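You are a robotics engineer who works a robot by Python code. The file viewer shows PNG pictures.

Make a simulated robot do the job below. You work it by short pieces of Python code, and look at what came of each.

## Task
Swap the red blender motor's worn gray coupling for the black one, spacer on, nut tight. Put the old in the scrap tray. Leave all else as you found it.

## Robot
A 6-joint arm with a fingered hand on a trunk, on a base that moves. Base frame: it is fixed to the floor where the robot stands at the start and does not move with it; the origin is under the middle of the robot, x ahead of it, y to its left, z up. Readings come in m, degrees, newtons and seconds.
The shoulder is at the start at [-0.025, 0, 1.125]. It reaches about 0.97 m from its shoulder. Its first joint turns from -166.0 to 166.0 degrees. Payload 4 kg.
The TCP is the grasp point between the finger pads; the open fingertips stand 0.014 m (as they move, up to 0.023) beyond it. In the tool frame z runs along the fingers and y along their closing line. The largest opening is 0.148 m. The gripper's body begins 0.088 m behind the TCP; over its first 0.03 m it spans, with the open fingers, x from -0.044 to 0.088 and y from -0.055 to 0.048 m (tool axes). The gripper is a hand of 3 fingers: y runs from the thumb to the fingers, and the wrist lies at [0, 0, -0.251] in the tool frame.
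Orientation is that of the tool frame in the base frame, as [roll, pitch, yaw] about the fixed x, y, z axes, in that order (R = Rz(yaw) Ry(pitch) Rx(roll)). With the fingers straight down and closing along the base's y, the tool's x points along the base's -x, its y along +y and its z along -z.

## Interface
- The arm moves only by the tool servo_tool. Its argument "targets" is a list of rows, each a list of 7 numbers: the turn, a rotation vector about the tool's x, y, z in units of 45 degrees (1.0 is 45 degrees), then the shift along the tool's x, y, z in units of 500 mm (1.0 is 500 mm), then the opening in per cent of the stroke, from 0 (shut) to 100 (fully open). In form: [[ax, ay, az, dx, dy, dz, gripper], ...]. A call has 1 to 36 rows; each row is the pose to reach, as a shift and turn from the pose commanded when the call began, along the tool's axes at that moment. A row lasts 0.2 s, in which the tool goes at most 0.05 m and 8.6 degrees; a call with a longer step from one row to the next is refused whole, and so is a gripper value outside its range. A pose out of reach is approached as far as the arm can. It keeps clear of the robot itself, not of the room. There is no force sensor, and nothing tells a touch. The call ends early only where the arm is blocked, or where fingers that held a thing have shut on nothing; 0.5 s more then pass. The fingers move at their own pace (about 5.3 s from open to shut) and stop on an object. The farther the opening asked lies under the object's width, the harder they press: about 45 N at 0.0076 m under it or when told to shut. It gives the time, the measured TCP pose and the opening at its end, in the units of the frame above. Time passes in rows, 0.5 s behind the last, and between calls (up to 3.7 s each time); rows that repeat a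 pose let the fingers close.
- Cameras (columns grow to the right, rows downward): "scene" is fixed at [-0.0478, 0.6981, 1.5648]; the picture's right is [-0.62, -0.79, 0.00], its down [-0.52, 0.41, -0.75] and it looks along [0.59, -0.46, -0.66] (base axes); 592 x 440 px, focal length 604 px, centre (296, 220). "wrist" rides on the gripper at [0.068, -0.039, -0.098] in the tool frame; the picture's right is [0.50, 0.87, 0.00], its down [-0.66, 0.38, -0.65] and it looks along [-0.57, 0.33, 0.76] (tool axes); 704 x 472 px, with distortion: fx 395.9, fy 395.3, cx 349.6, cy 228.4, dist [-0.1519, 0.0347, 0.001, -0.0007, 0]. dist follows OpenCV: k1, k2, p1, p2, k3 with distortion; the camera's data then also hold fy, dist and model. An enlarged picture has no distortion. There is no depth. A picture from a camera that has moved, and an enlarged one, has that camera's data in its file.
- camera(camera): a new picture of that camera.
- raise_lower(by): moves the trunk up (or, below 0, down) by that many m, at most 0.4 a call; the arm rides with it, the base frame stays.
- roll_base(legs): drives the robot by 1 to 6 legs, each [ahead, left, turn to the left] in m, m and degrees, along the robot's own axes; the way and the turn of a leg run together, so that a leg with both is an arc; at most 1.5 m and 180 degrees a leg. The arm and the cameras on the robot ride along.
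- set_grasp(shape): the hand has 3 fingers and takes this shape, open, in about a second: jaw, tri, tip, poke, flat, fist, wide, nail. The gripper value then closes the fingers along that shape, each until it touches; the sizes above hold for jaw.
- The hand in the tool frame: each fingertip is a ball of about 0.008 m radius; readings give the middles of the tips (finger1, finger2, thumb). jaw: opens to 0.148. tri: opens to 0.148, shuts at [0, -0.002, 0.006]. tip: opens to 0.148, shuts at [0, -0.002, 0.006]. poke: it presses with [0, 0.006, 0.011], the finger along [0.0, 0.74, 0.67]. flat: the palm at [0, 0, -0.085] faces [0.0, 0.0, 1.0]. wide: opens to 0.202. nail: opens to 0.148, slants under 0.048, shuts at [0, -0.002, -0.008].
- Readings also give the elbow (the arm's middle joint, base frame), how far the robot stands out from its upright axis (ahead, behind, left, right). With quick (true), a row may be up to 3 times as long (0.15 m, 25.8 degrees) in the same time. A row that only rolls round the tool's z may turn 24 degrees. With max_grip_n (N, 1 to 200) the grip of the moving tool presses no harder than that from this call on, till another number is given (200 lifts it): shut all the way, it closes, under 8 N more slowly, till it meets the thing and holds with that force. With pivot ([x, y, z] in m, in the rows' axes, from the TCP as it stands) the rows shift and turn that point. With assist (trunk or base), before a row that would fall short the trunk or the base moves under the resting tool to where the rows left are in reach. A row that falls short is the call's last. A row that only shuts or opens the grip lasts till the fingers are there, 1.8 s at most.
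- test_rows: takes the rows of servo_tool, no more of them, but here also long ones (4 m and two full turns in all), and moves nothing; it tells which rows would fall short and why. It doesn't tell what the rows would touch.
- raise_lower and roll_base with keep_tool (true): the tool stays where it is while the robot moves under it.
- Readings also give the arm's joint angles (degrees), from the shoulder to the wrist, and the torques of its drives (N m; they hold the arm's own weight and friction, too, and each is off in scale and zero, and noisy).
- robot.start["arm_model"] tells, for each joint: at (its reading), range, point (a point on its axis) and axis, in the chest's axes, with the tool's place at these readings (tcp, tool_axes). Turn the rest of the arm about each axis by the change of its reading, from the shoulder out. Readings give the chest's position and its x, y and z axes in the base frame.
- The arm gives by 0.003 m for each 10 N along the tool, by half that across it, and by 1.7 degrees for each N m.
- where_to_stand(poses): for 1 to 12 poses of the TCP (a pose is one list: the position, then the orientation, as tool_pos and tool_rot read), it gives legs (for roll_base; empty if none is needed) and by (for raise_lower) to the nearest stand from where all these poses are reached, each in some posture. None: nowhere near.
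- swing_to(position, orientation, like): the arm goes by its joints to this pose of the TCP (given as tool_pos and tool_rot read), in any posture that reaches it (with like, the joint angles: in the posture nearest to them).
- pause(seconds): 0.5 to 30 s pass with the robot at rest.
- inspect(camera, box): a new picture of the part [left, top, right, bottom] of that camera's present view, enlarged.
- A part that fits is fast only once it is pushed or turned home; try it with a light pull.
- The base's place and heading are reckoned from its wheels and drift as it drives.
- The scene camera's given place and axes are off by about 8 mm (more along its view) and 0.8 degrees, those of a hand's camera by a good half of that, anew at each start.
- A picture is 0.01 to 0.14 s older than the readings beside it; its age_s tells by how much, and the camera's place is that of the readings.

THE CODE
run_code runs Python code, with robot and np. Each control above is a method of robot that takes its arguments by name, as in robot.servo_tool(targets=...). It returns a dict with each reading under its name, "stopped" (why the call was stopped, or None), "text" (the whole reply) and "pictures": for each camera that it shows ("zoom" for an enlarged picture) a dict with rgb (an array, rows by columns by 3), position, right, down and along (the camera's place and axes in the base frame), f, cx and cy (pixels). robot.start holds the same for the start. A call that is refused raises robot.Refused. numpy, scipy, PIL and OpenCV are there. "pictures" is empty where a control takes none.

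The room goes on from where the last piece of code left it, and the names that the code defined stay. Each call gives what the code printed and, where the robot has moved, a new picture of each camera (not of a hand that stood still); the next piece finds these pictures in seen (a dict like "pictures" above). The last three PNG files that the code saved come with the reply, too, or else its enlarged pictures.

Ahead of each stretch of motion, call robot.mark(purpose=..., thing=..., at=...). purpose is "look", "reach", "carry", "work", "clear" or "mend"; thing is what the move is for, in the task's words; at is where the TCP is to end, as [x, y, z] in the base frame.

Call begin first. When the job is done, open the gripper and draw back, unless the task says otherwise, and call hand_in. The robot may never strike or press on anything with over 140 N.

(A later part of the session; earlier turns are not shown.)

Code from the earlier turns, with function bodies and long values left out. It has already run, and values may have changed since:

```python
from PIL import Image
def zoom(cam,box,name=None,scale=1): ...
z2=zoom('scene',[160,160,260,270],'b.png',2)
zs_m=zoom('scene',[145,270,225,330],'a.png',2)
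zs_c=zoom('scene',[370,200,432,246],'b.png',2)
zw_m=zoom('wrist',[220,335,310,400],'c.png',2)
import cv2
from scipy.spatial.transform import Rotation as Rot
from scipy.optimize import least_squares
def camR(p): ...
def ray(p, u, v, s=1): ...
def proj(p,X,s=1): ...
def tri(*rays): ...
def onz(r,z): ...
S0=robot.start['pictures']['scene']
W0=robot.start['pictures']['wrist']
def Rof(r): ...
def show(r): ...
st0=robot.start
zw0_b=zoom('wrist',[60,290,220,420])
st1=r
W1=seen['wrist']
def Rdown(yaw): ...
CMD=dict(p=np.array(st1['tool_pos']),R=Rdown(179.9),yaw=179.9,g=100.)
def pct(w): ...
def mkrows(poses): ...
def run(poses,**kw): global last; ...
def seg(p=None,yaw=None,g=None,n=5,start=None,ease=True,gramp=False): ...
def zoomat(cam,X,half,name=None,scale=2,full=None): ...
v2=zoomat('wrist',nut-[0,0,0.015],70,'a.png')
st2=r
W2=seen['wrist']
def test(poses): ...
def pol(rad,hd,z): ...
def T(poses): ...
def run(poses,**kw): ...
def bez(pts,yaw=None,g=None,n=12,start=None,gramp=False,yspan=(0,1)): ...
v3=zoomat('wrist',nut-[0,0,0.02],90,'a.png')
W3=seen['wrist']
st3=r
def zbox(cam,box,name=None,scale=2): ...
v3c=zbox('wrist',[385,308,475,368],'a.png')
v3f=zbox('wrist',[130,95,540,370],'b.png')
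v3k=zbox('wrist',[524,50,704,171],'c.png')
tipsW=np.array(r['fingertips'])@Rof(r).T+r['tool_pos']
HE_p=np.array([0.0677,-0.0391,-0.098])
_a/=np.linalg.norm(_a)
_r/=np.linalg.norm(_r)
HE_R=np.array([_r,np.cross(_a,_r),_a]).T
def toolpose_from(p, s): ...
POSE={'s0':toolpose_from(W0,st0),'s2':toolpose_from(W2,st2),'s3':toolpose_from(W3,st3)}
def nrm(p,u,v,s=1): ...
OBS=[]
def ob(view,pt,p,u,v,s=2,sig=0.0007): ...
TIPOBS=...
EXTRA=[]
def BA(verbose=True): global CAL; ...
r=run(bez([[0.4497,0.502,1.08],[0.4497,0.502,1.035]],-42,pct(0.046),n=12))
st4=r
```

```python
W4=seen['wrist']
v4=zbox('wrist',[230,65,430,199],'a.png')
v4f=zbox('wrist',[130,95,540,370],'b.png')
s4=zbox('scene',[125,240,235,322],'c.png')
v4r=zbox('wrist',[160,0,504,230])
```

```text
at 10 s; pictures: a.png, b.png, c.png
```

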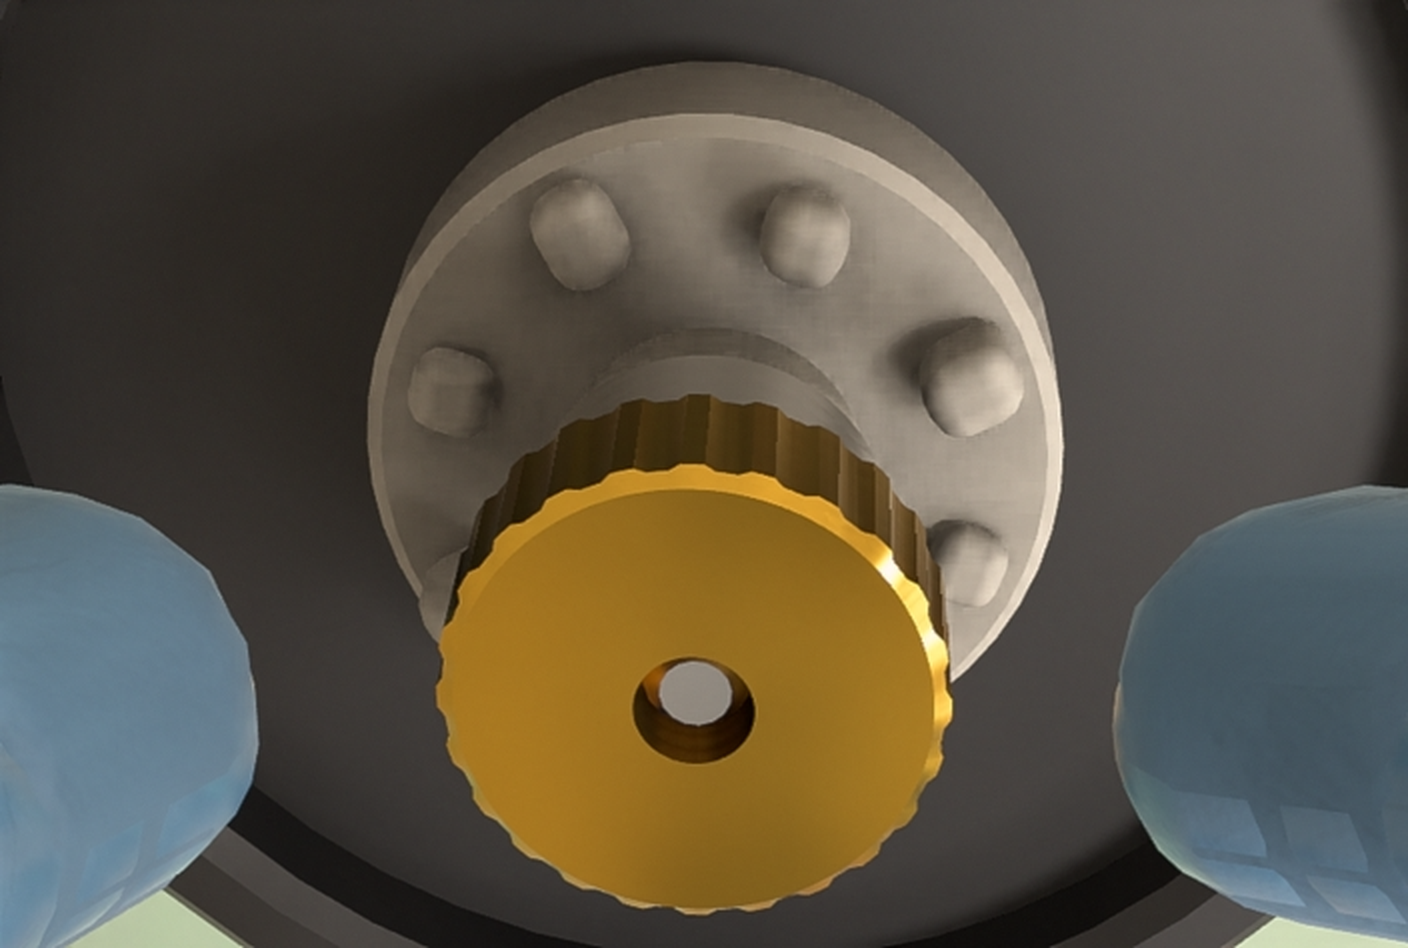

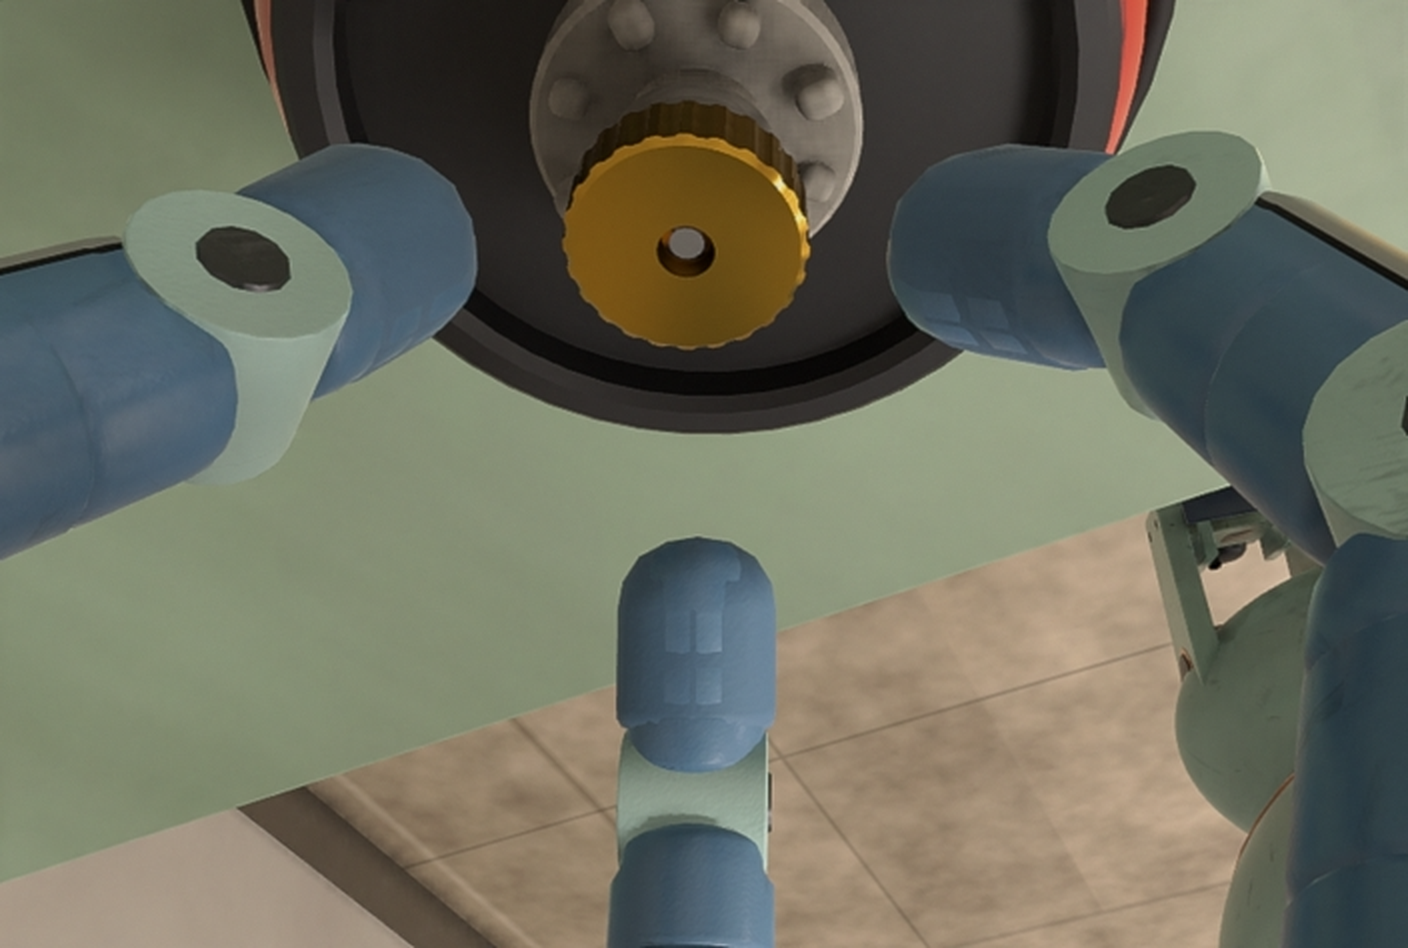

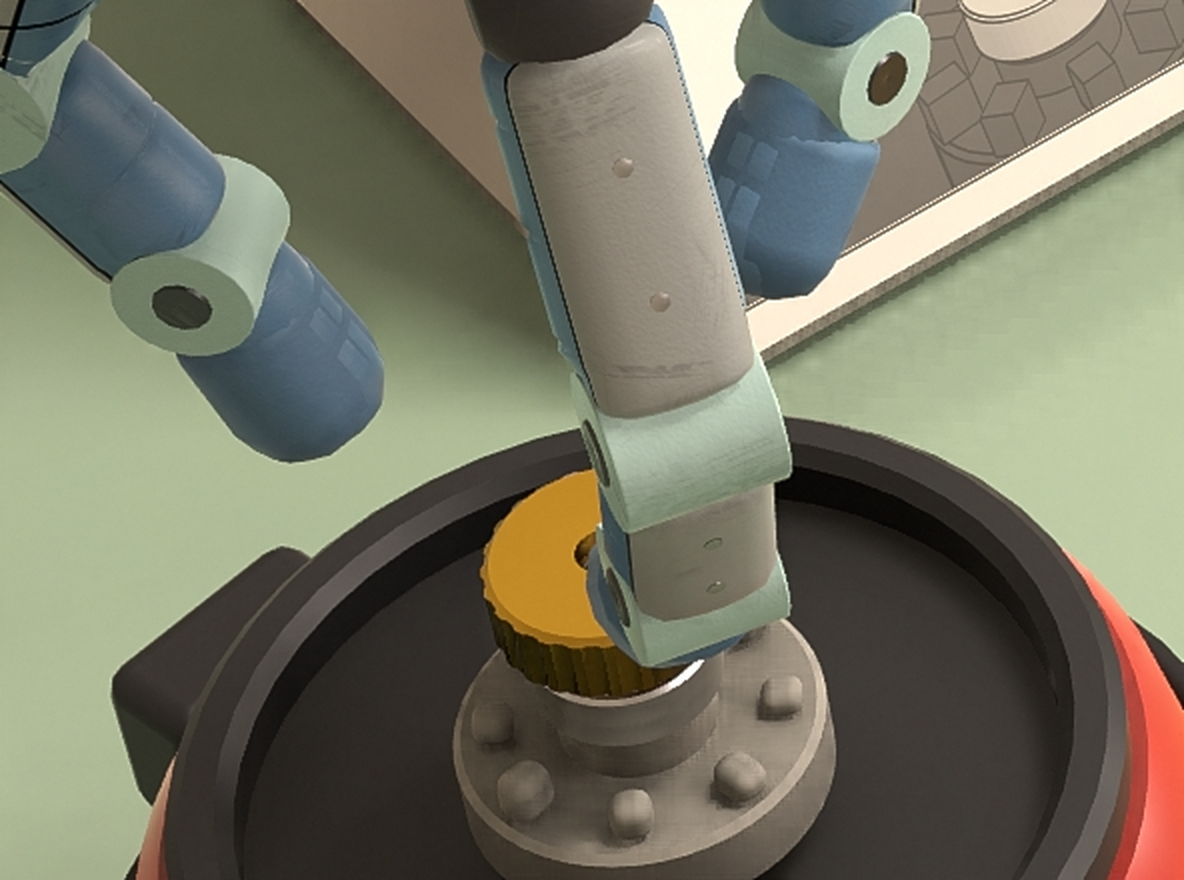

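```python
from scipy.ndimage import map_coordinates, gaussian_filter
POSE['s4']=toolpose_from(W4,st4)
ob('s4','nut',v4,694,710);ob('s4','shaft',v4,695,693);ob('s3','shaft',v3,885,446);ob('scene','shaft',zs_m,539,329,sig=0.0004)
TIPOBS+=[(np.array(st4['fingertips'][0]),nrm(v4f,990,248,2)),(np.array(st4['fingertips'][1]),nrm(v4f,697,615,2)),(np.array(st4['fingertips'][2]),nrm(v4f,375,248,2))]
def ex_tips(X,C,hp,hR,TP):
    out=[]
    for i,uv in ((2,(308,386)),(0,(778,228))):
        t=np.array(st4['fingertips'][i]);t[:2]*=1.05
        P=TP['s4'][0]+TP['s4'][1]@t;c=C['scene'][1].T@(P-C['scene'][0]);out+=list((c[:2]/c[2]-nrm(s4,*uv,2))/0.0018)
    return out
EXTRA=[ex_tips]
BA()
def calp(p,C):
    q=dict(p);q['position']=C[0];q['right'],q['down'],q['along']=C[1].T;return q
def circ(c,r,a0=0,a1=360,n=72):
    a=np.radians(np.linspace(a0,a1,n));return np.c_[c[0]+r*np.cos(a),c[1]+r*np.sin(a),np.full(n,c[2])]
def overlay(p,curves,name,s=2,pts=None):
    im=cv2.resize(p['rgb'],None,fx=s,fy=s,interpolation=cv2.INTER_CUBIC).copy()
    cols=[(0,255,0),(255,0,255),(0,255,255),(255,0,0),(255,255,0),(80,80,255)]
    for i,c in enumerate(curves):
        uv=proj(p,c,s)
        for u,v in uv: cv2.circle(im,(int(round(u)),int(round(v))),1,cols[i%6],-1)
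    if pts is not None:
        for u,v in pts: cv2.circle(im,(int(round(u*s)),int(round(v*s))),2,(255,0,0),-1)
    Image.fromarray(im).save(name)
N=CAL['X']['nut'].copy()
def axis_fit(p,uvs,s=2,c=None):
    # radius and height of a circle on the vertical axis through c from edge pixels
    c=N if c is None else c
    rs=[ray(p,u,v,s) for u,v in uvs]
    f=lambda x:[np.linalg.norm(onz(r,x[1])[:2]-c[:2])-x[0] for r in rs]
    so=least_squares(f,[0.015,c[2]-0.01],x_scale=0.001);return so.x[0]*1e3,(so.x[1]-c[2])*1e3,np.abs(so.fun).max()*1e3
q4=calp(v4,CAL['C']['s4']);q2=calp(v2,CAL['C']['s2']);q0=calp(zw_m,CAL['C']['s0']);qs=calp(zs_m,CAL['C']['scene']);q3=calp(v3,CAL['C']['s3'])
print('nut face v4',axis_fit(q4,[(697,489),(933,710),(455,705),(694,908)]))
print('nut face v3',axis_fit(q3,[(893,239),(1098,445),(678,450),(880,657)]))
print('nut outer v4',axis_fit(q4,[(695,464),(953,710),(436,690),(694,914)]))
print('nut hole v4',axis_fit(q4,[(633,710),(755,710),(694,657),(694,763)]))
print('nut outer s0',axis_fit(q0,[(532,712),(690,649),(872,738)]))
print('nut bottom s0',axis_fit(q0,[(548,612),(700,549),(884,640)]))
print('spacer top s0',axis_fit(q0,[(601,565),(705,513),(859,590)]))
print('spacer bot s0',axis_fit(q0,[(615,485),(725,432),(869,510)]))
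print('hub bot s0',axis_fit(q0,[(648,405),(750,366),(866,425)]))
print('disc top s0',axis_fit(q0,[(507,395),(730,277),(1010,440)]))
print('disc bot s0',axis_fit(q0,[(528,275),(750,183),(1020,320)]))
print('disc top v4',axis_fit(q4,[(368,430),(715,113),(1064,440)]))
print('disc top sc',axis_fit(qs,[(329,575),(560,745),(842,520)]))
print('disc bot sc',axis_fit(qs,[(355,695),(570,812),(853,600)]))
print('rim top sc',axis_fit(qs,[(29,680),(670,186),(1150,545)]))
print('floor sc',axis_fit(qs,[(45,720),(720,238),(1145,620)]))
```

```text
cost 31.561757846722145 dof 38 max 3.1838632530446587
HE dp [2.5075 6.6924 2.01  ] [0.7259 0.6125 1.7362] dR [ 0.3396 -0.2017 -0.0962] [0.1905 0.1341 0.1444]
scene [ 6.5187  0.1679 -4.3943] [ 0.7019 -0.4891  0.8394] tip [ 1.6971 -1.7822]
arrow [0.6264 0.3461 0.8891] [2.895  1.4152 2.7298]
bc [0.4732 0.0705 0.8709] [1.6469 3.9316 3.5035]
card [0.603  0.421  0.8553] [1.9846 0.9999 2.6372]
cardb [0.7888 0.431  0.8572] [10.1423  2.6489  6.2773]
cardi [0.6067 0.4121 0.8617] [2.014  1.0382 2.589 ]
four [0.6236 0.443  0.986 ] [16.6763  2.3407  6.9847]
nut [0.4503 0.5017 1.0052] [0.4812 0.4731 1.2852]
shaft [0.4503 0.5017 1.0033] [0.4811 0.4745 1.2993]
nut face v4 (np.float64(13.192975691168376), np.float64(0.07319807546934953), np.float64(0.0884868375634184))
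nut face v3 (np.float64(13.367339686500964), np.float64(0.11932248180701599), np.float64(0.0032560046532518344))
nut outer v4 (np.float64(14.25657255272852), np.float64(-0.7300330801038868), np.float64(0.05180747534861731))
nut hole v4 (np.float64(3.359000451788159), np.float64(0.07742194016246984), np.float64(0.019339522749080296))
nut outer s0 (np.float64(51.52533883364526), np.float64(-28.459833135620617), np.float64(11.018997402294936))
nut bottom s0 (np.float64(14.392148820432244), np.float64(-9.269673483331742), np.float64(0.16271207922994788))
spacer top s0 (np.float64(11.100194257649912), np.float64(-14.377496825535353), np.float64(0.18930869547844653))
spacer bot s0 (np.float64(11.076889928739833), np.float64(-21.89898760135589), np.float64(0.0364149811213077))
hub bot s0 (np.float64(9.724862240867072), np.float64(-28.999938995248776), np.float64(0.058956262064726456))
disc top s0 (np.float64(22.240395759347344), np.float64(-30.04678663137672), np.float64(0.17755978034626752))
disc bot s0 (np.float64(22.30180282111152), np.float64(-39.17350195377123), np.float64(0.07328261605843434))
disc top v4 (np.float64(22.04204935532059), np.float64(-30.028443522156945), np.float64(0.2326266489215481))
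disc top sc (np.float64(22.033770817506806), np.float64(-29.800732333124746), np.float64(0.20340536938018294))
disc bot sc (np.float64(21.939857260485546), np.float64(-38.72210990181601), np.float64(0.23633662944935394))
rim top sc (np.float64(48.39873295993331), np.float64(-35.929801285911836), np.float64(0.09952504374904914))
floor sc (np.float64(47.72043502140164), np.float64(-41.8808842719427), np.float64(0.4566552296919116))
at 10 s; pictures: none, as the robot has not moved
```

```python
print(CAL['TP']['s3'][0]-v3['cmd']['p'],CAL['TP']['s4'][0]-v4['cmd']['p'])
OFF=0.5*(CAL['TP']['s3'][0]-v3['cmd']['p']+CAL['TP']['s4'][0]-v4['cmd']['p'])
OFF=0.5*OFF+0.5*(CAL['TP']['s4'][0]-v4['cmd']['p'])
tgt=N+[0,0,0.001]-OFF;print(tgt)
robot.mark(purpose='reach',thing='nut',at=list(map(float,tgt)))
a=seg(tgt,None,pct(0.04),n=4)
r=run(a+[(tgt,CMD['yaw'],pct(0.016))]*2,max_grip_n=40)
st5=r;W5=robot.camera(camera='wrist')['pictures']['wrist']
v5=zbox('wrist',[220,110,440,258],'a.png')
s5=zbox('scene',[125,255,235,337],'b.png')
```

```text
[0.002  0.     0.0013] [-0.     -0.0018  0.0008]
[0.4498 0.503  1.0052]
t 12.6 pos [0.4495 0.5019 1.0047] rot [179.9, -0.2, -42.1] w 0.0261 stopped None
 tips [[0.0161, 0.0099, 0.0039], [-0.0144, 0.0106, 0.0045], [-0.0003, -0.0179, 0.0033]]
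 q [-31.9, 28.8, 0.0, 86.7, -5.0, 58.0, 166.3] 
 tau [-0.08, -20.08, 0.45, -7.64, -0.09, 0.38, 0.0]
 meas-cmd mm [-0.3456 -1.1189 -0.5098] yaw -0.1
at 13 s; pictures: scene, wrist, a.png, b.png
```

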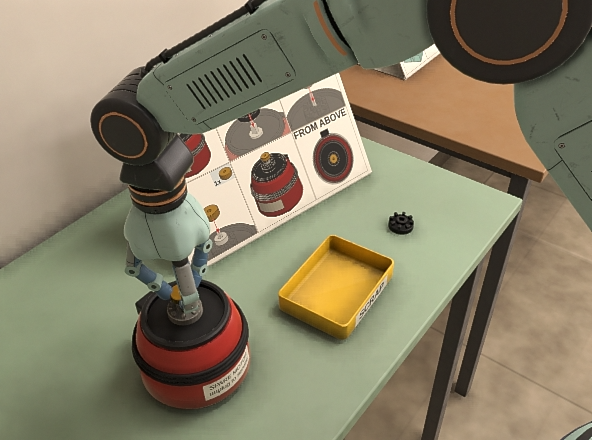

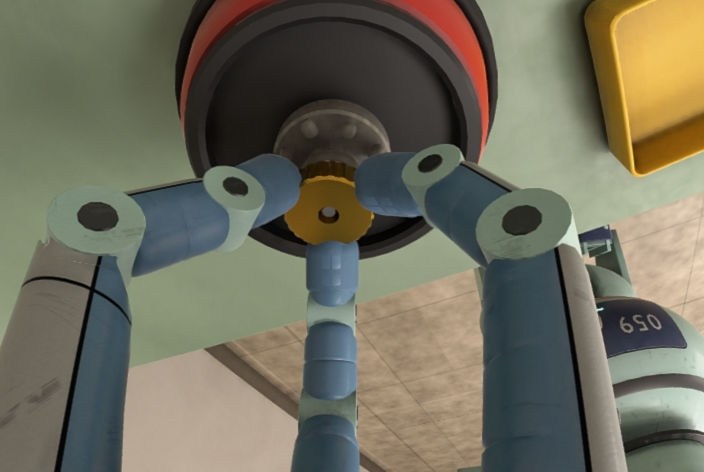

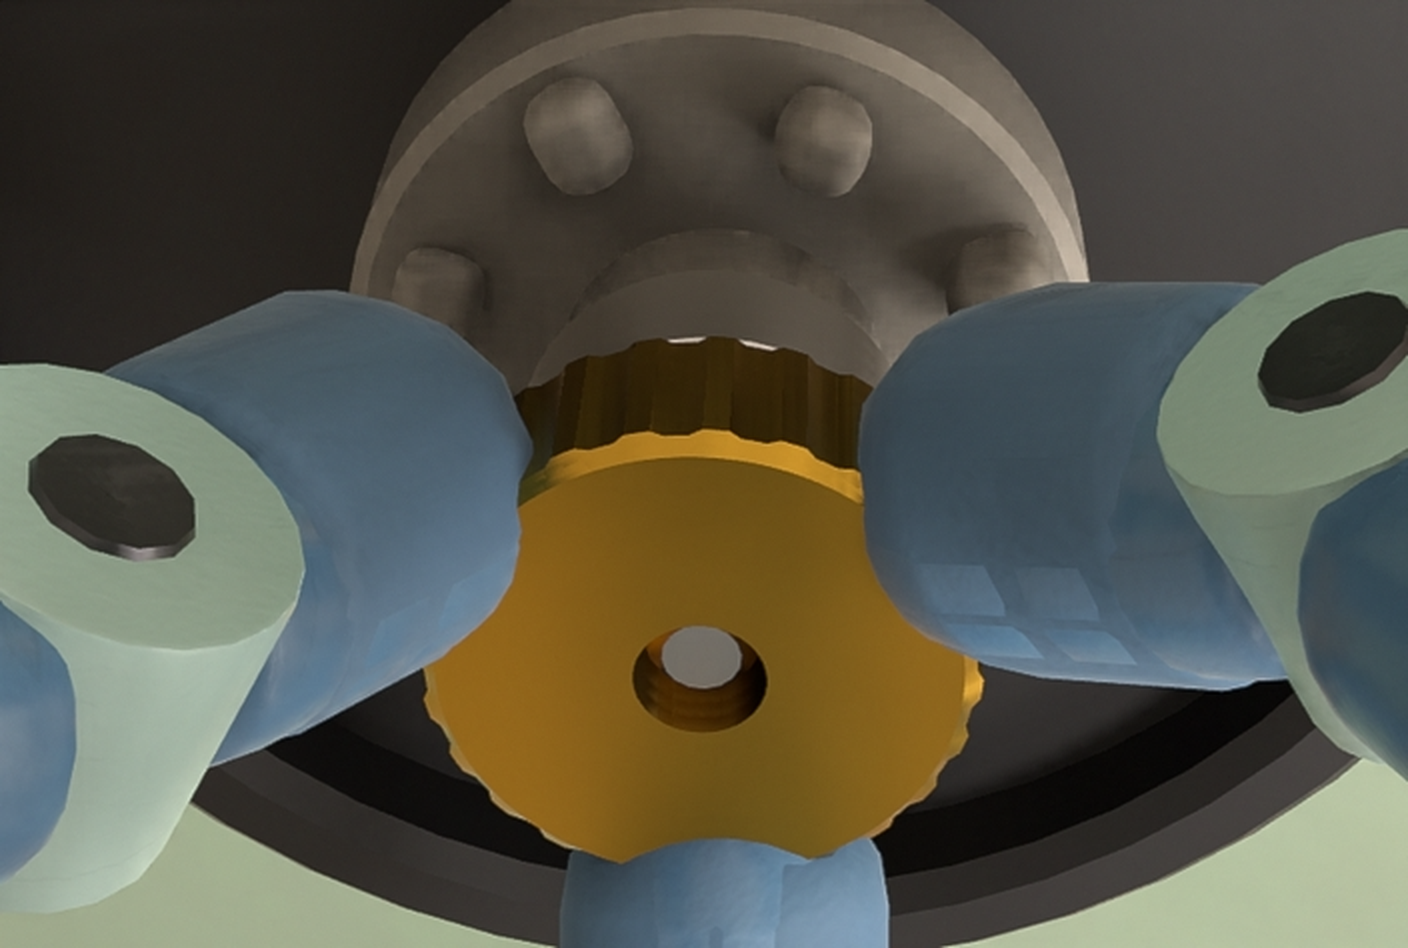

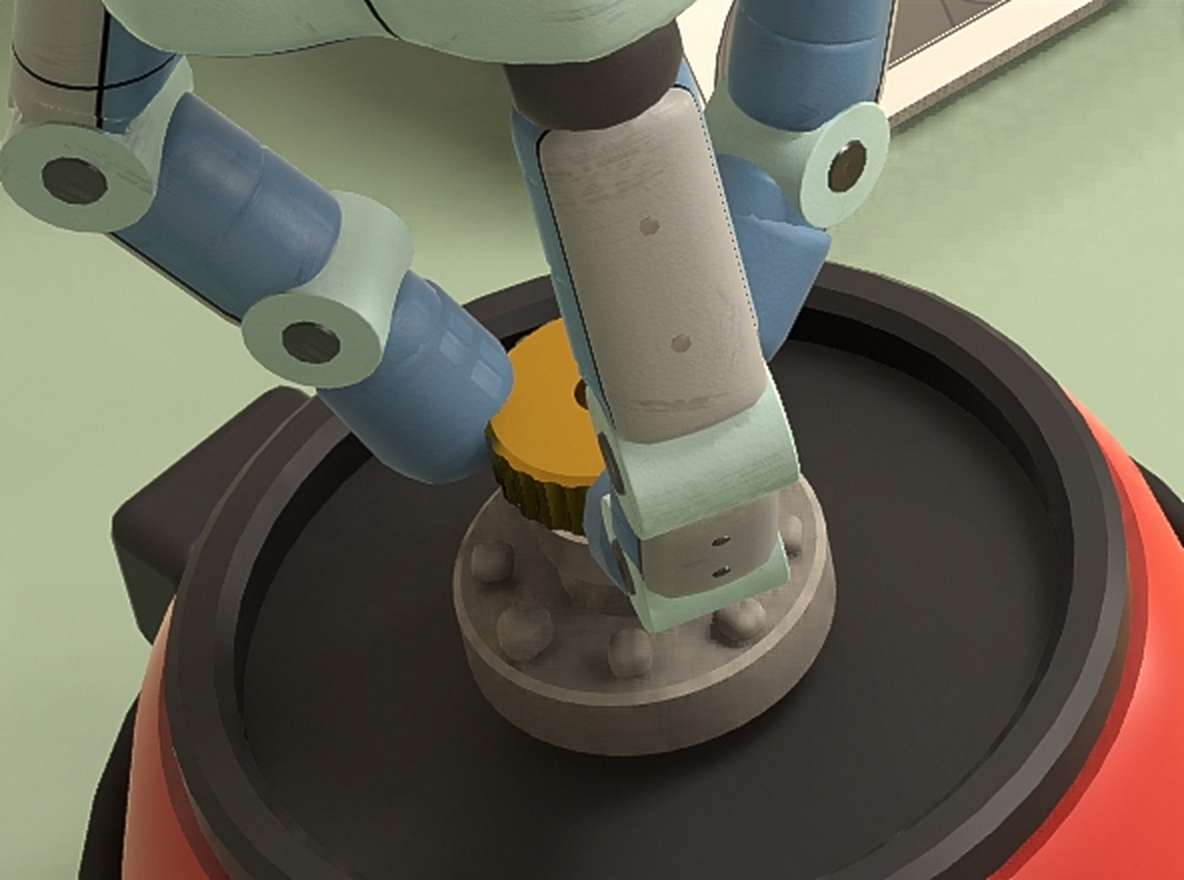

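```python
POSE['s5']=toolpose_from(W5,st5)
ob('s5','nut',v5,700,679);ob('s5','shaft',v5,702,657)
BA()
def toolcam(p): return calp(p,(CAL['hp'],CAL['hR']))
def infinger(p,u,v,i,s=2):
    a=np.radians([30,150,-90][i]);e=np.array([np.cos(a),np.sin(a),0]);n=np.array([-e[1],e[0],0])
    o,d=ray(toolcam(p),u,v,s);X=o-d*(o@n)/(d@n);return X@e*1e3,X[2]*1e3
print('open',infinger(v4f,990,248,0),infinger(v4f,375,248,2))
print('shut',infinger(v5,1050,475,0),infinger(v5,340,480,2))
p,R=CAL['TP']['s5'];print('nut in tool',R.T@(CAL['X']['nut']-p))
def ball(c,r,cam):
    d=c-cam['position'];d/=np.linalg.norm(d);a=np.cross(d,[0,0,1]);a/=np.linalg.norm(a);b=np.cross(d,a)
    t=np.linspace(0,2*np.pi,90);return c+r*(np.outer(np.cos(t),a)+np.outer(np.sin(t),b))
tc=toolcam(v5);overlay(tc,[ball(np.array(t),0.008,tc) for t in st5['fingertips']],'a.png')
tc=toolcam(v4f);overlay(tc,[ball(np.array(t),0.008,tc) for t in st4['fingertips']],'b.png')
print(robot.camera(camera='wrist')['text'])
```

```text
cost 32.11080134233832 dof 42 max 3.187486367502912
HE dp [2.4401 6.7184 1.7788] [0.6871 0.6027 1.6188] dR [ 0.3806 -0.2044 -0.0839] [0.1707 0.1301 0.1396]
scene [ 6.2667  0.0682 -4.1273] [ 0.6897 -0.4921  0.8561] tip [ 1.6961 -1.9399]
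arrow [0.6267 0.3457 0.8886] [2.6963 1.3267 2.4959]
bc [0.4732 0.0702 0.8705] [1.5363 3.8826 3.4155]
card [0.6034 0.4208 0.8548] [1.6708 0.9329 2.3165]
cardb [0.7898 0.4306 0.8562] [9.8851 2.583  5.9731]
cardi [0.6071 0.4118 0.8611] [1.7003 0.9664 2.2802]
four [0.6239 0.4428 0.9857] [16.6921  2.3101  6.9734]
nut [0.4504 0.5016 1.005 ] [0.4356 0.4151 1.2458]
shaft [0.4503 0.5016 1.0031] [0.4354 0.4157 1.2555]
open (np.float64(32.22017562236931), np.float64(5.026498196328458)) (np.float64(32.65771583933606), np.float64(4.56896686559144))
shut (np.float64(19.885110597499384), np.float64(3.678297244825851)) (np.float64(19.88643616372944), np.float64(3.18055456177066))
nut in tool [ 0.0001 -0.      0.0001]
taken
at 13 s; pictures: a.png, b.png
```

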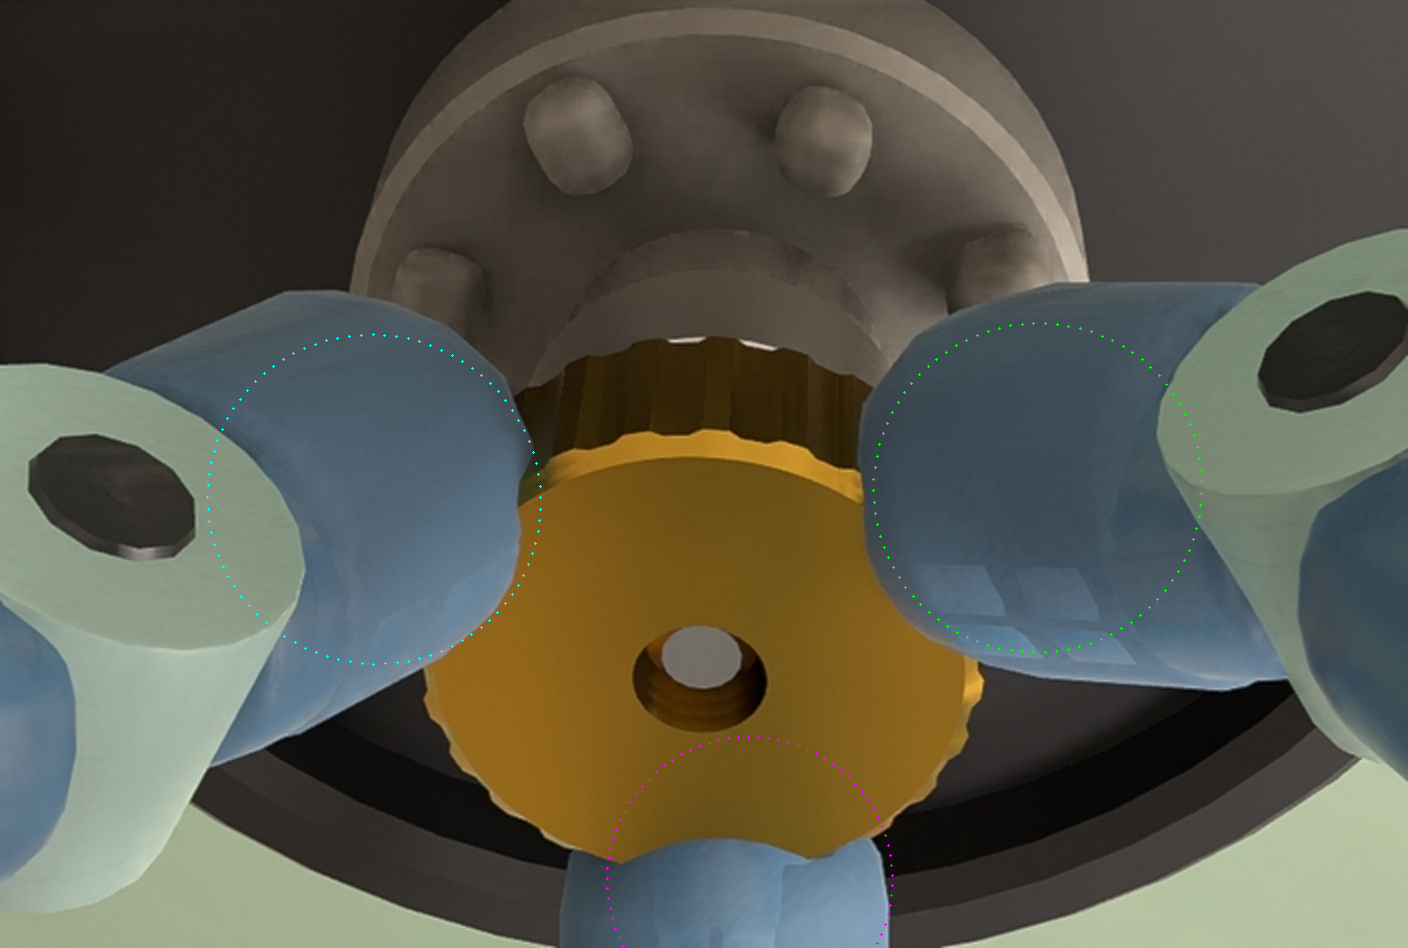

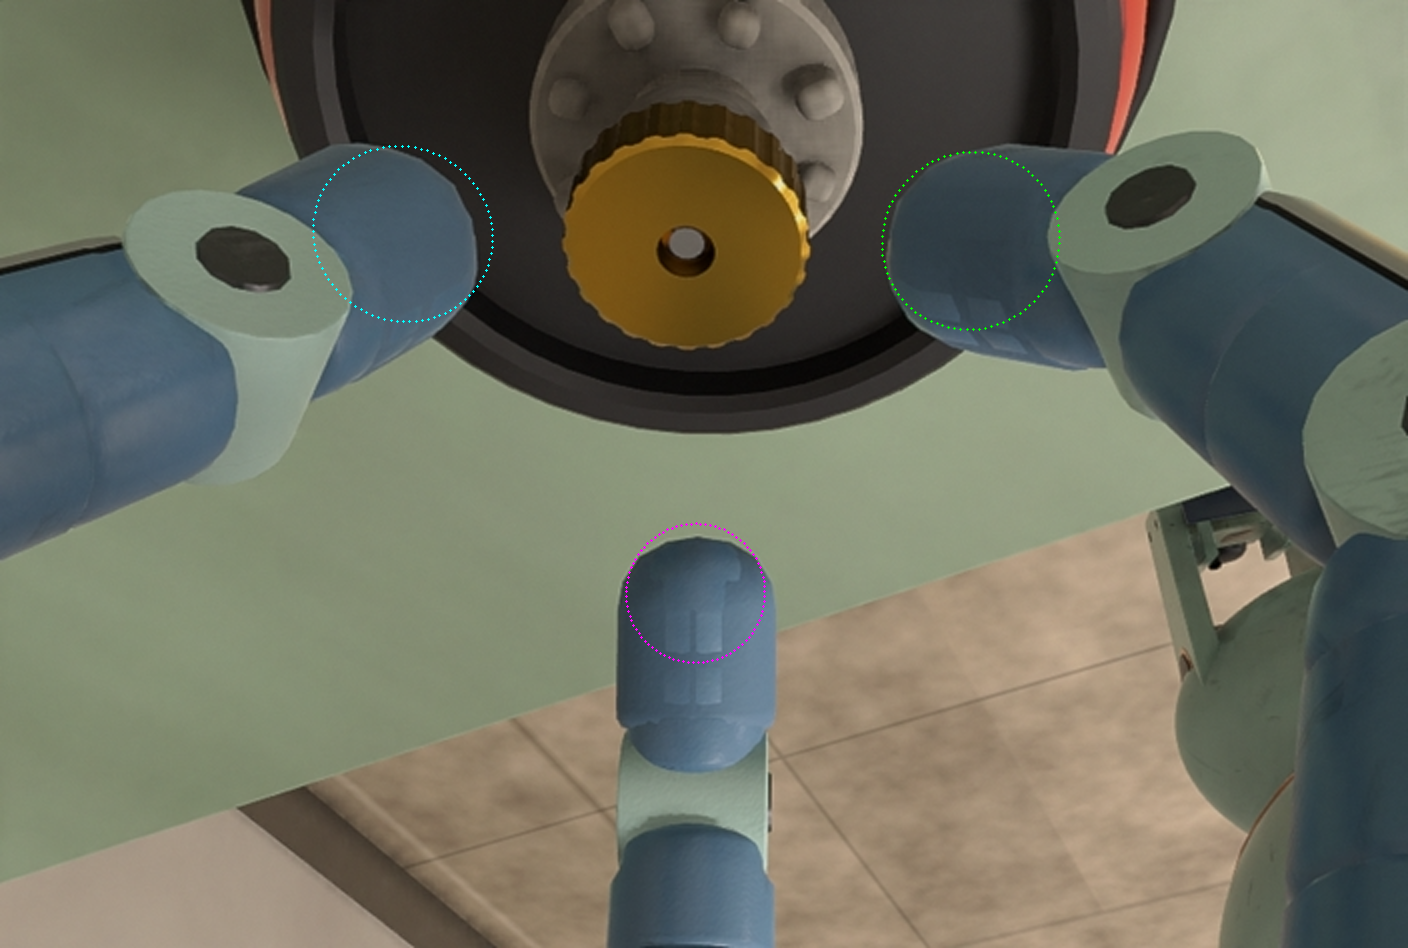

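```python
N=CAL['X']['nut'].copy();P0=CMD['p'].copy()
robot.mark(purpose='work',thing='nut',at=list(map(float,P0)))
r=run([(P0,-42+d,CMD['g']) for d in (3,8,14,22)])
v6=zbox('wrist',[220,110,440,258],'a.png')
s6=zbox('scene',[125,255,235,337],'b.png')
```

```text
t 13.9 pos [0.4506 0.5018 1.0049] rot [179.9, 0.0, -20.1] w 0.0261 stopped None
 tips [[0.014, 0.0112, 0.0037], [-0.0164, 0.0068, 0.004], [-0.0003, -0.0179, 0.0033]]
 q [-31.8, 29.0, 0.0, 86.6, -4.9, 58.1, 144.2] 
 tau [-0.47, -19.54, 0.57, -6.82, 0.17, 0.04, -0.02]
 meas-cmd mm [ 0.7544 -1.2189 -0.3098] yaw -0.1
at 14 s; pictures: scene, wrist, a.png, b.png
```

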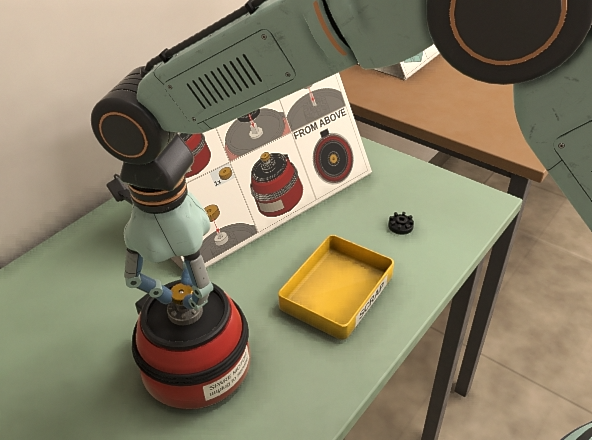

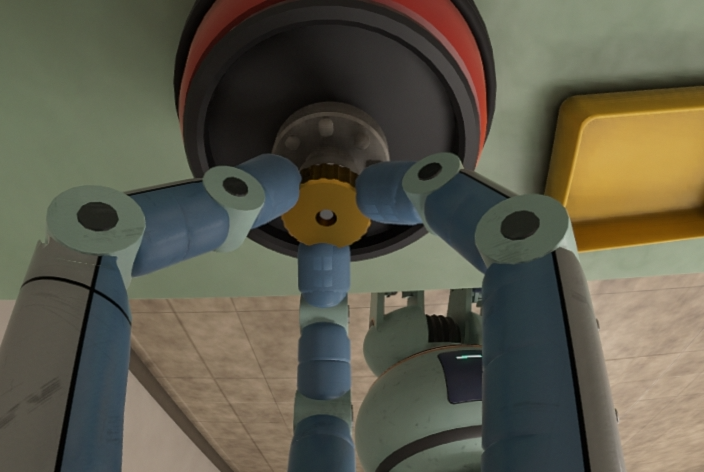

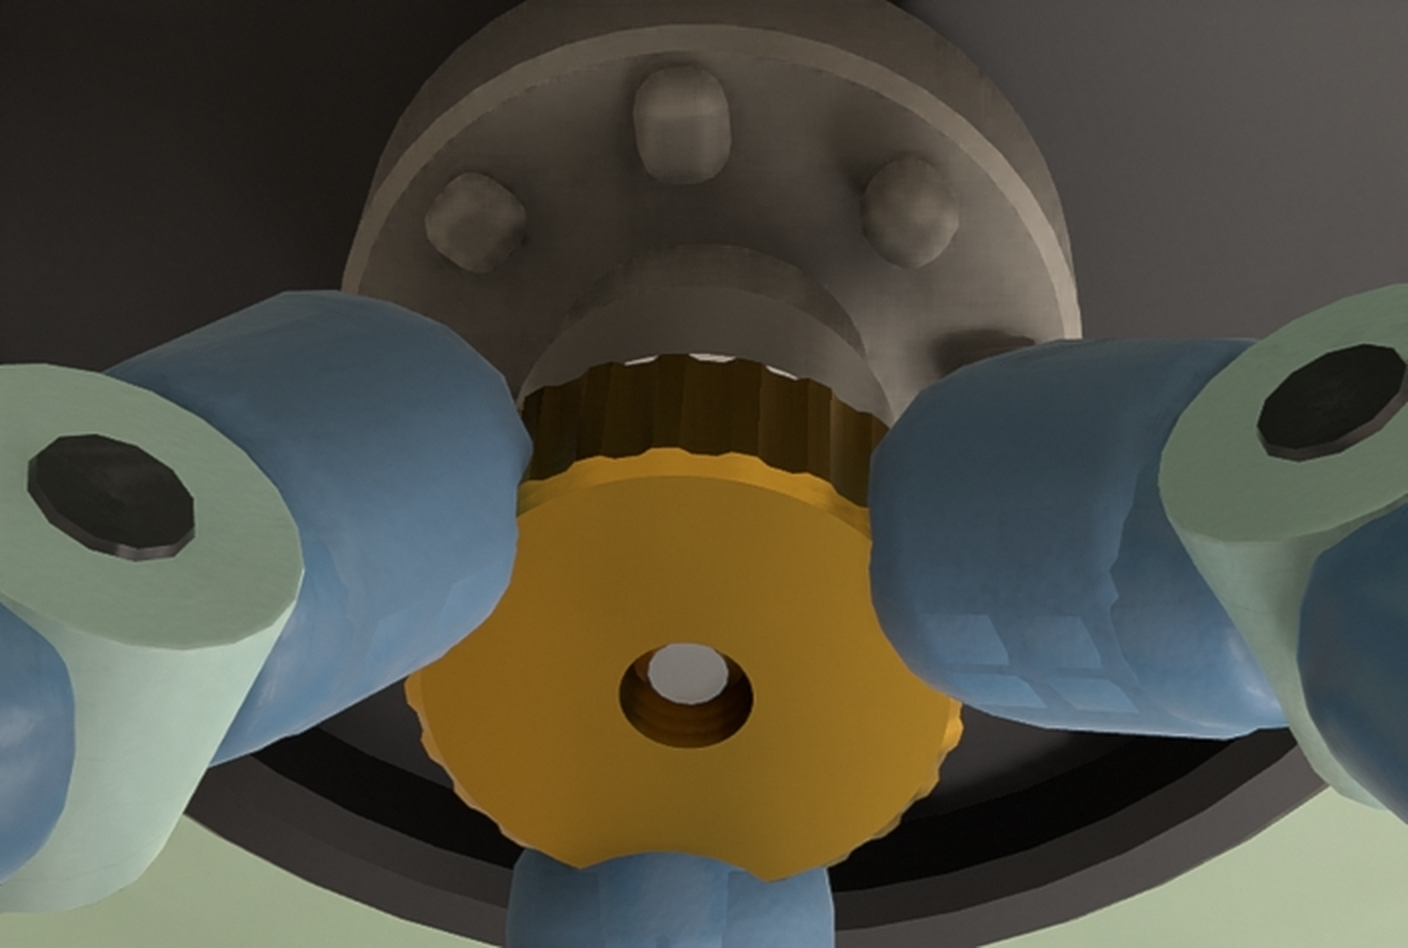

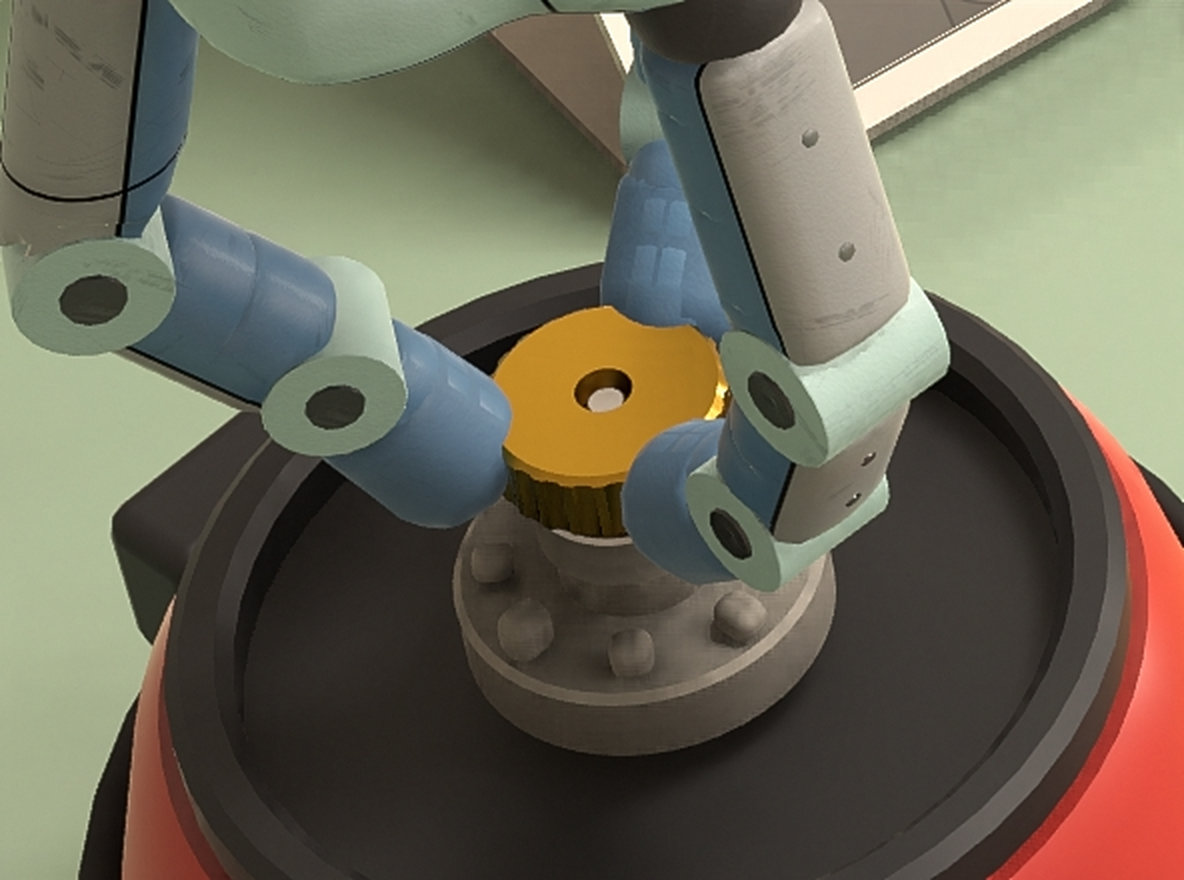

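```python
def roll(y1,g=None,p=None,start=None,dz=0.0,step=23.5):
    p0,y0,g0=start if start else (CMD['p'],CMD['yaw'],CMD['g'])
    n=int(np.ceil(abs(y1-y0)/step));g=g0 if g is None else g
    return [(np.array(p0)+[0,0,dz*i/n],y0+(y1-y0)*i/n,g) for i in range(1,n+1)]
r=run(roll(288),max_grip_n=15)
st7=r;W7=robot.camera(camera='wrist')['pictures']['wrist']
v7=zbox('wrist',[220,110,440,258],'a.png')
s7=zbox('scene',[145,270,225,330],'b.png')
```

```text
t 17.4 pos [0.4493 0.5016 1.0065] rot [179.9, -0.1, -71.8] w 0.0257 stopped None
 tips [[0.0158, 0.0089, 0.0052], [-0.0166, 0.009, 0.0047], [0.0001, -0.0189, 0.0052]]
 q [-31.7, 28.8, 0.0, 86.6, -4.7, 58.3, -164.3] 
 tau [-0.55, -16.89, 0.5, -5.88, 0.02, 0.2, -0.09]
 meas-cmd mm [-0.5456 -1.4189  1.2902] yaw 0.2
at 17 s; pictures: scene, wrist, a.png, b.png
```

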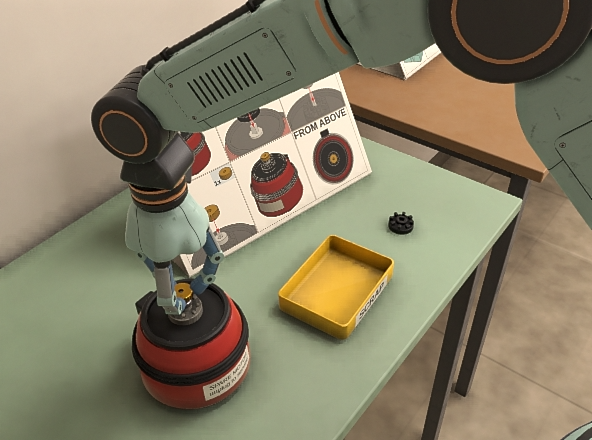

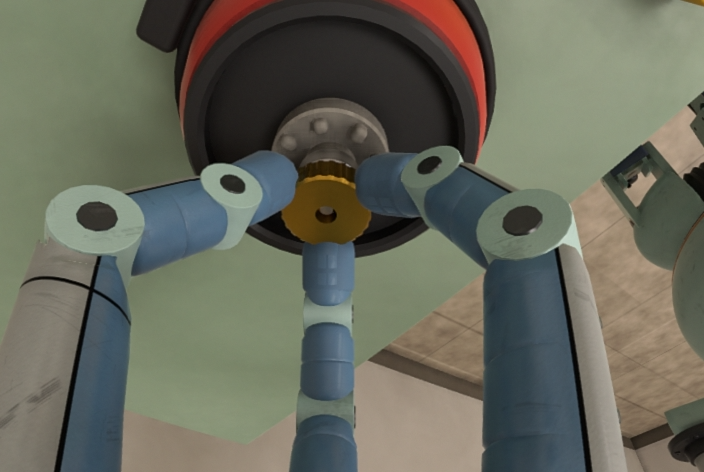

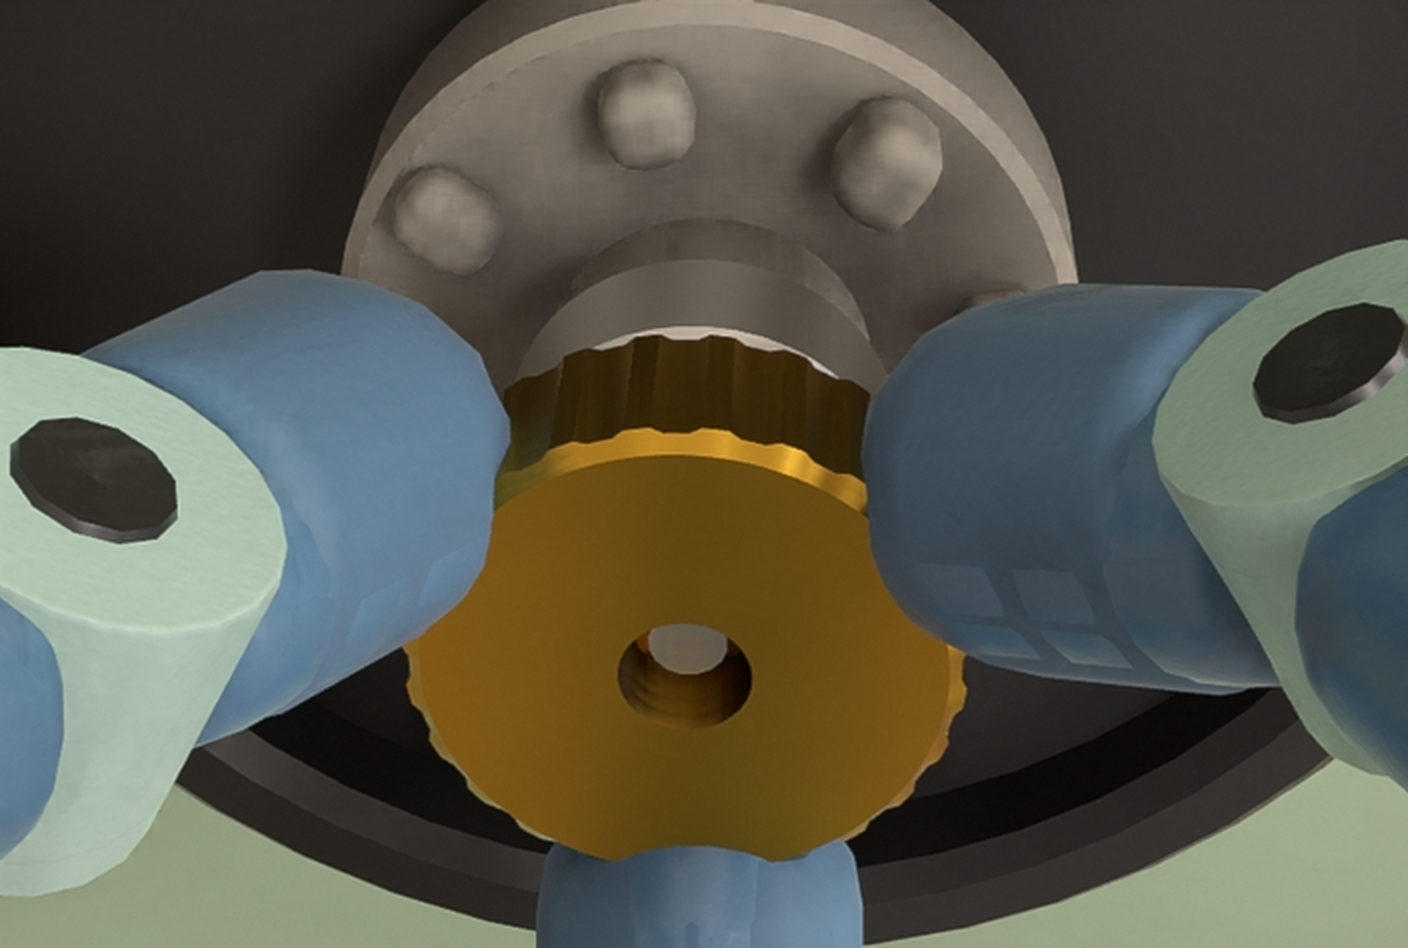

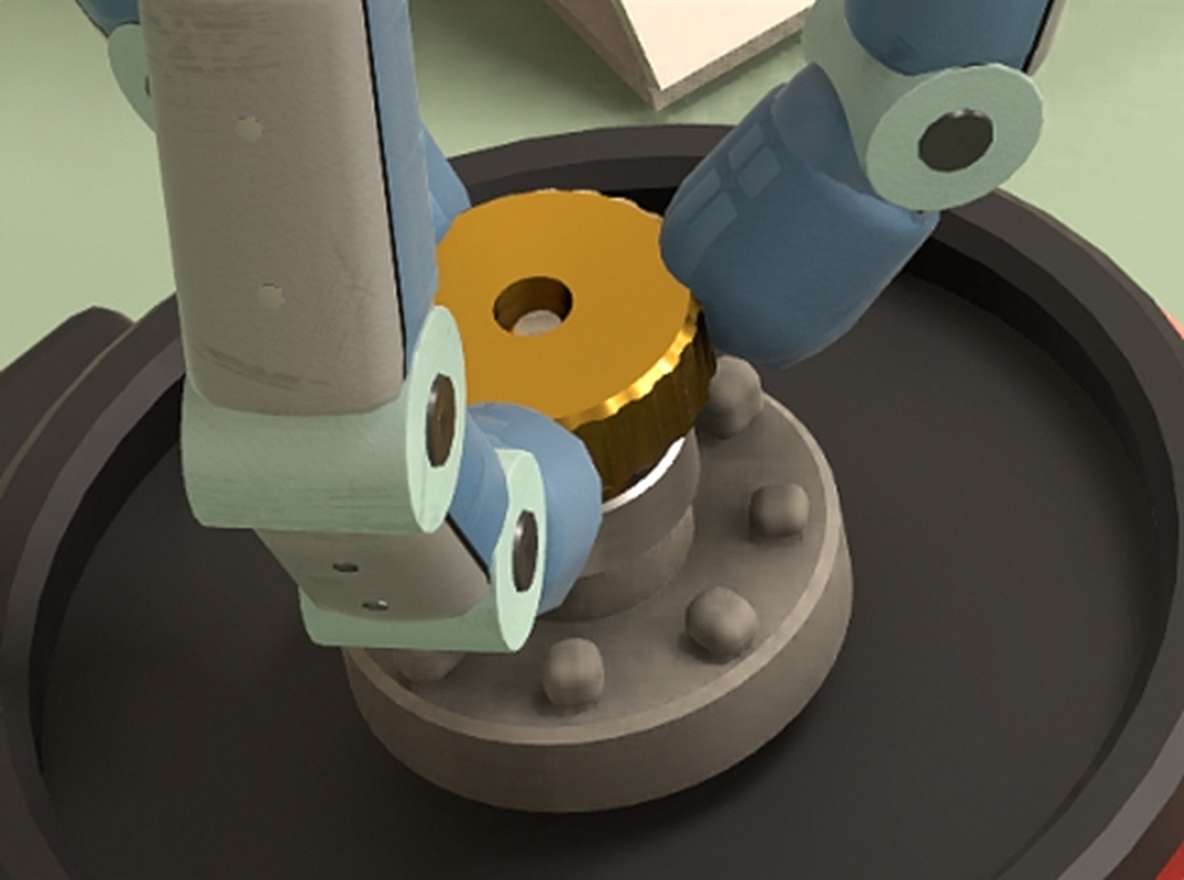

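```python
def edgepts(p,curve_fn,params,a0=0,a1=360,n=60,search=5,chan=None,sign=0,minc=3.0):
    # find edge points near a projected curve; returns pixel coordinates
    img=p['rgb'].astype(float);img=gaussian_filter(img,(0.7,0.7,0))
    uv=proj(p,curve_fn(params,a0,a1,n));t=np.gradient(uv,axis=0);t/=np.linalg.norm(t,axis=1)[:,None];nn=np.c_[t[:,1],-t[:,0]]
    c=proj(p,curve_fn(params,0,360,36)).mean(0);nn*=np.sign(((uv-c)*nn).sum(1))[:,None]
    ss=np.arange(-search,search+0.01,0.25);out=[]
    for q,m in zip(uv,nn):
        L=q+ss[:,None]*m-0.5
        if L.min()<1 or L[:,0].max()>img.shape[1]-2 or L[:,1].max()>img.shape[0]-2: continue
        v=np.array([map_coordinates(img[...,k],[L[:,1],L[:,0]],order=1) for k in range(3)]).T
        g=np.gradient(gaussian_filter(v,(2,0),mode='nearest'),axis=0)*4
        gm=np.linalg.norm(g,axis=1) if sign==0 else sign*g.sum(1)/1.7
        i=np.argmax(gm)
        if 0<i<len(ss)-1 and gm[i]>minc:
            d=0.5*(gm[i-1]-gm[i+1])/(gm[i-1]-2*gm[i]+gm[i+1]);out.append(q+(ss[i]+0.25*d)*m)
    return np.array(out)
cf=lambda pr,a0,a1,n:circ(pr[:3],pr[3],a0,a1,n)
def nut_z(sp,z0):
    q=calp(sp,CAL['C']['scene']);z=z0
    for it,se in enumerate((5,3)):
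        e=edgepts(q,cf,[N[0],N[1],z,0.00336],search=se,sign=1,minc=10)
        so=least_squares(lambda x:[np.linalg.norm(onz(ray(q,u,v),x[0])[:2]-N[:2])-0.00336 for u,v in e],[z],x_scale=1e-3,loss='soft_l1',f_scale=1e-4);z=so.x[0]
    return z
print((nut_z(zs_m,N[2])-N[2])*1e3,(nut_z(s7,N[2]+0.0009)-N[2])*1e3)
GO=pct(0.037);GS=pct(0.016)
NSTROKE=1
def unscrew():
    global NSTROKE
    p=CMD['p'].copy()
    zg=P0[2]+0.0003+0.000917*NSTROKE
    a=[(p,288,GO)];a+=roll(-42,start=a[-1],dz=zg-p[2]);a+=[(a[-1][0],-42,GS)]
    a+=roll(288,start=a[-1],dz=0.0012)
    robot.mark(purpose='work',thing='nut',at=list(map(float,a[-1][0])))
    r=run(a,max_grip_n=15);NSTROKE+=1
    return r
r=unscrew()
v8=zbox('wrist',[220,110,440,258],'a.png')
s8=zbox('scene',[145,270,225,330],'b.png');print((nut_z(s8,N[2]+0.0018)-N[2])*1e3)
```

```text
0.12356836399152193 1.0266023609626362
t 26.0 pos [0.4502 0.501  1.0077] rot [180.0, 0.0, -71.8] w 0.0294 stopped None
 tips [[0.016, 0.009, 0.0038], [-0.0157, 0.0101, 0.0036], [0.0, -0.0189, 0.0036]]
 q [-31.7, 28.7, 0.0, 86.6, -4.7, 58.2, -164.4] 
 tau [-0.96, -20.5, 0.58, -8.8, 0.23, -0.88, -0.05]
 meas-cmd mm [ 0.3544 -2.0189  0.0732] yaw 0.2
1.9559572799567881
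at 26 s; pictures: scene, wrist, a.png, b.png
```

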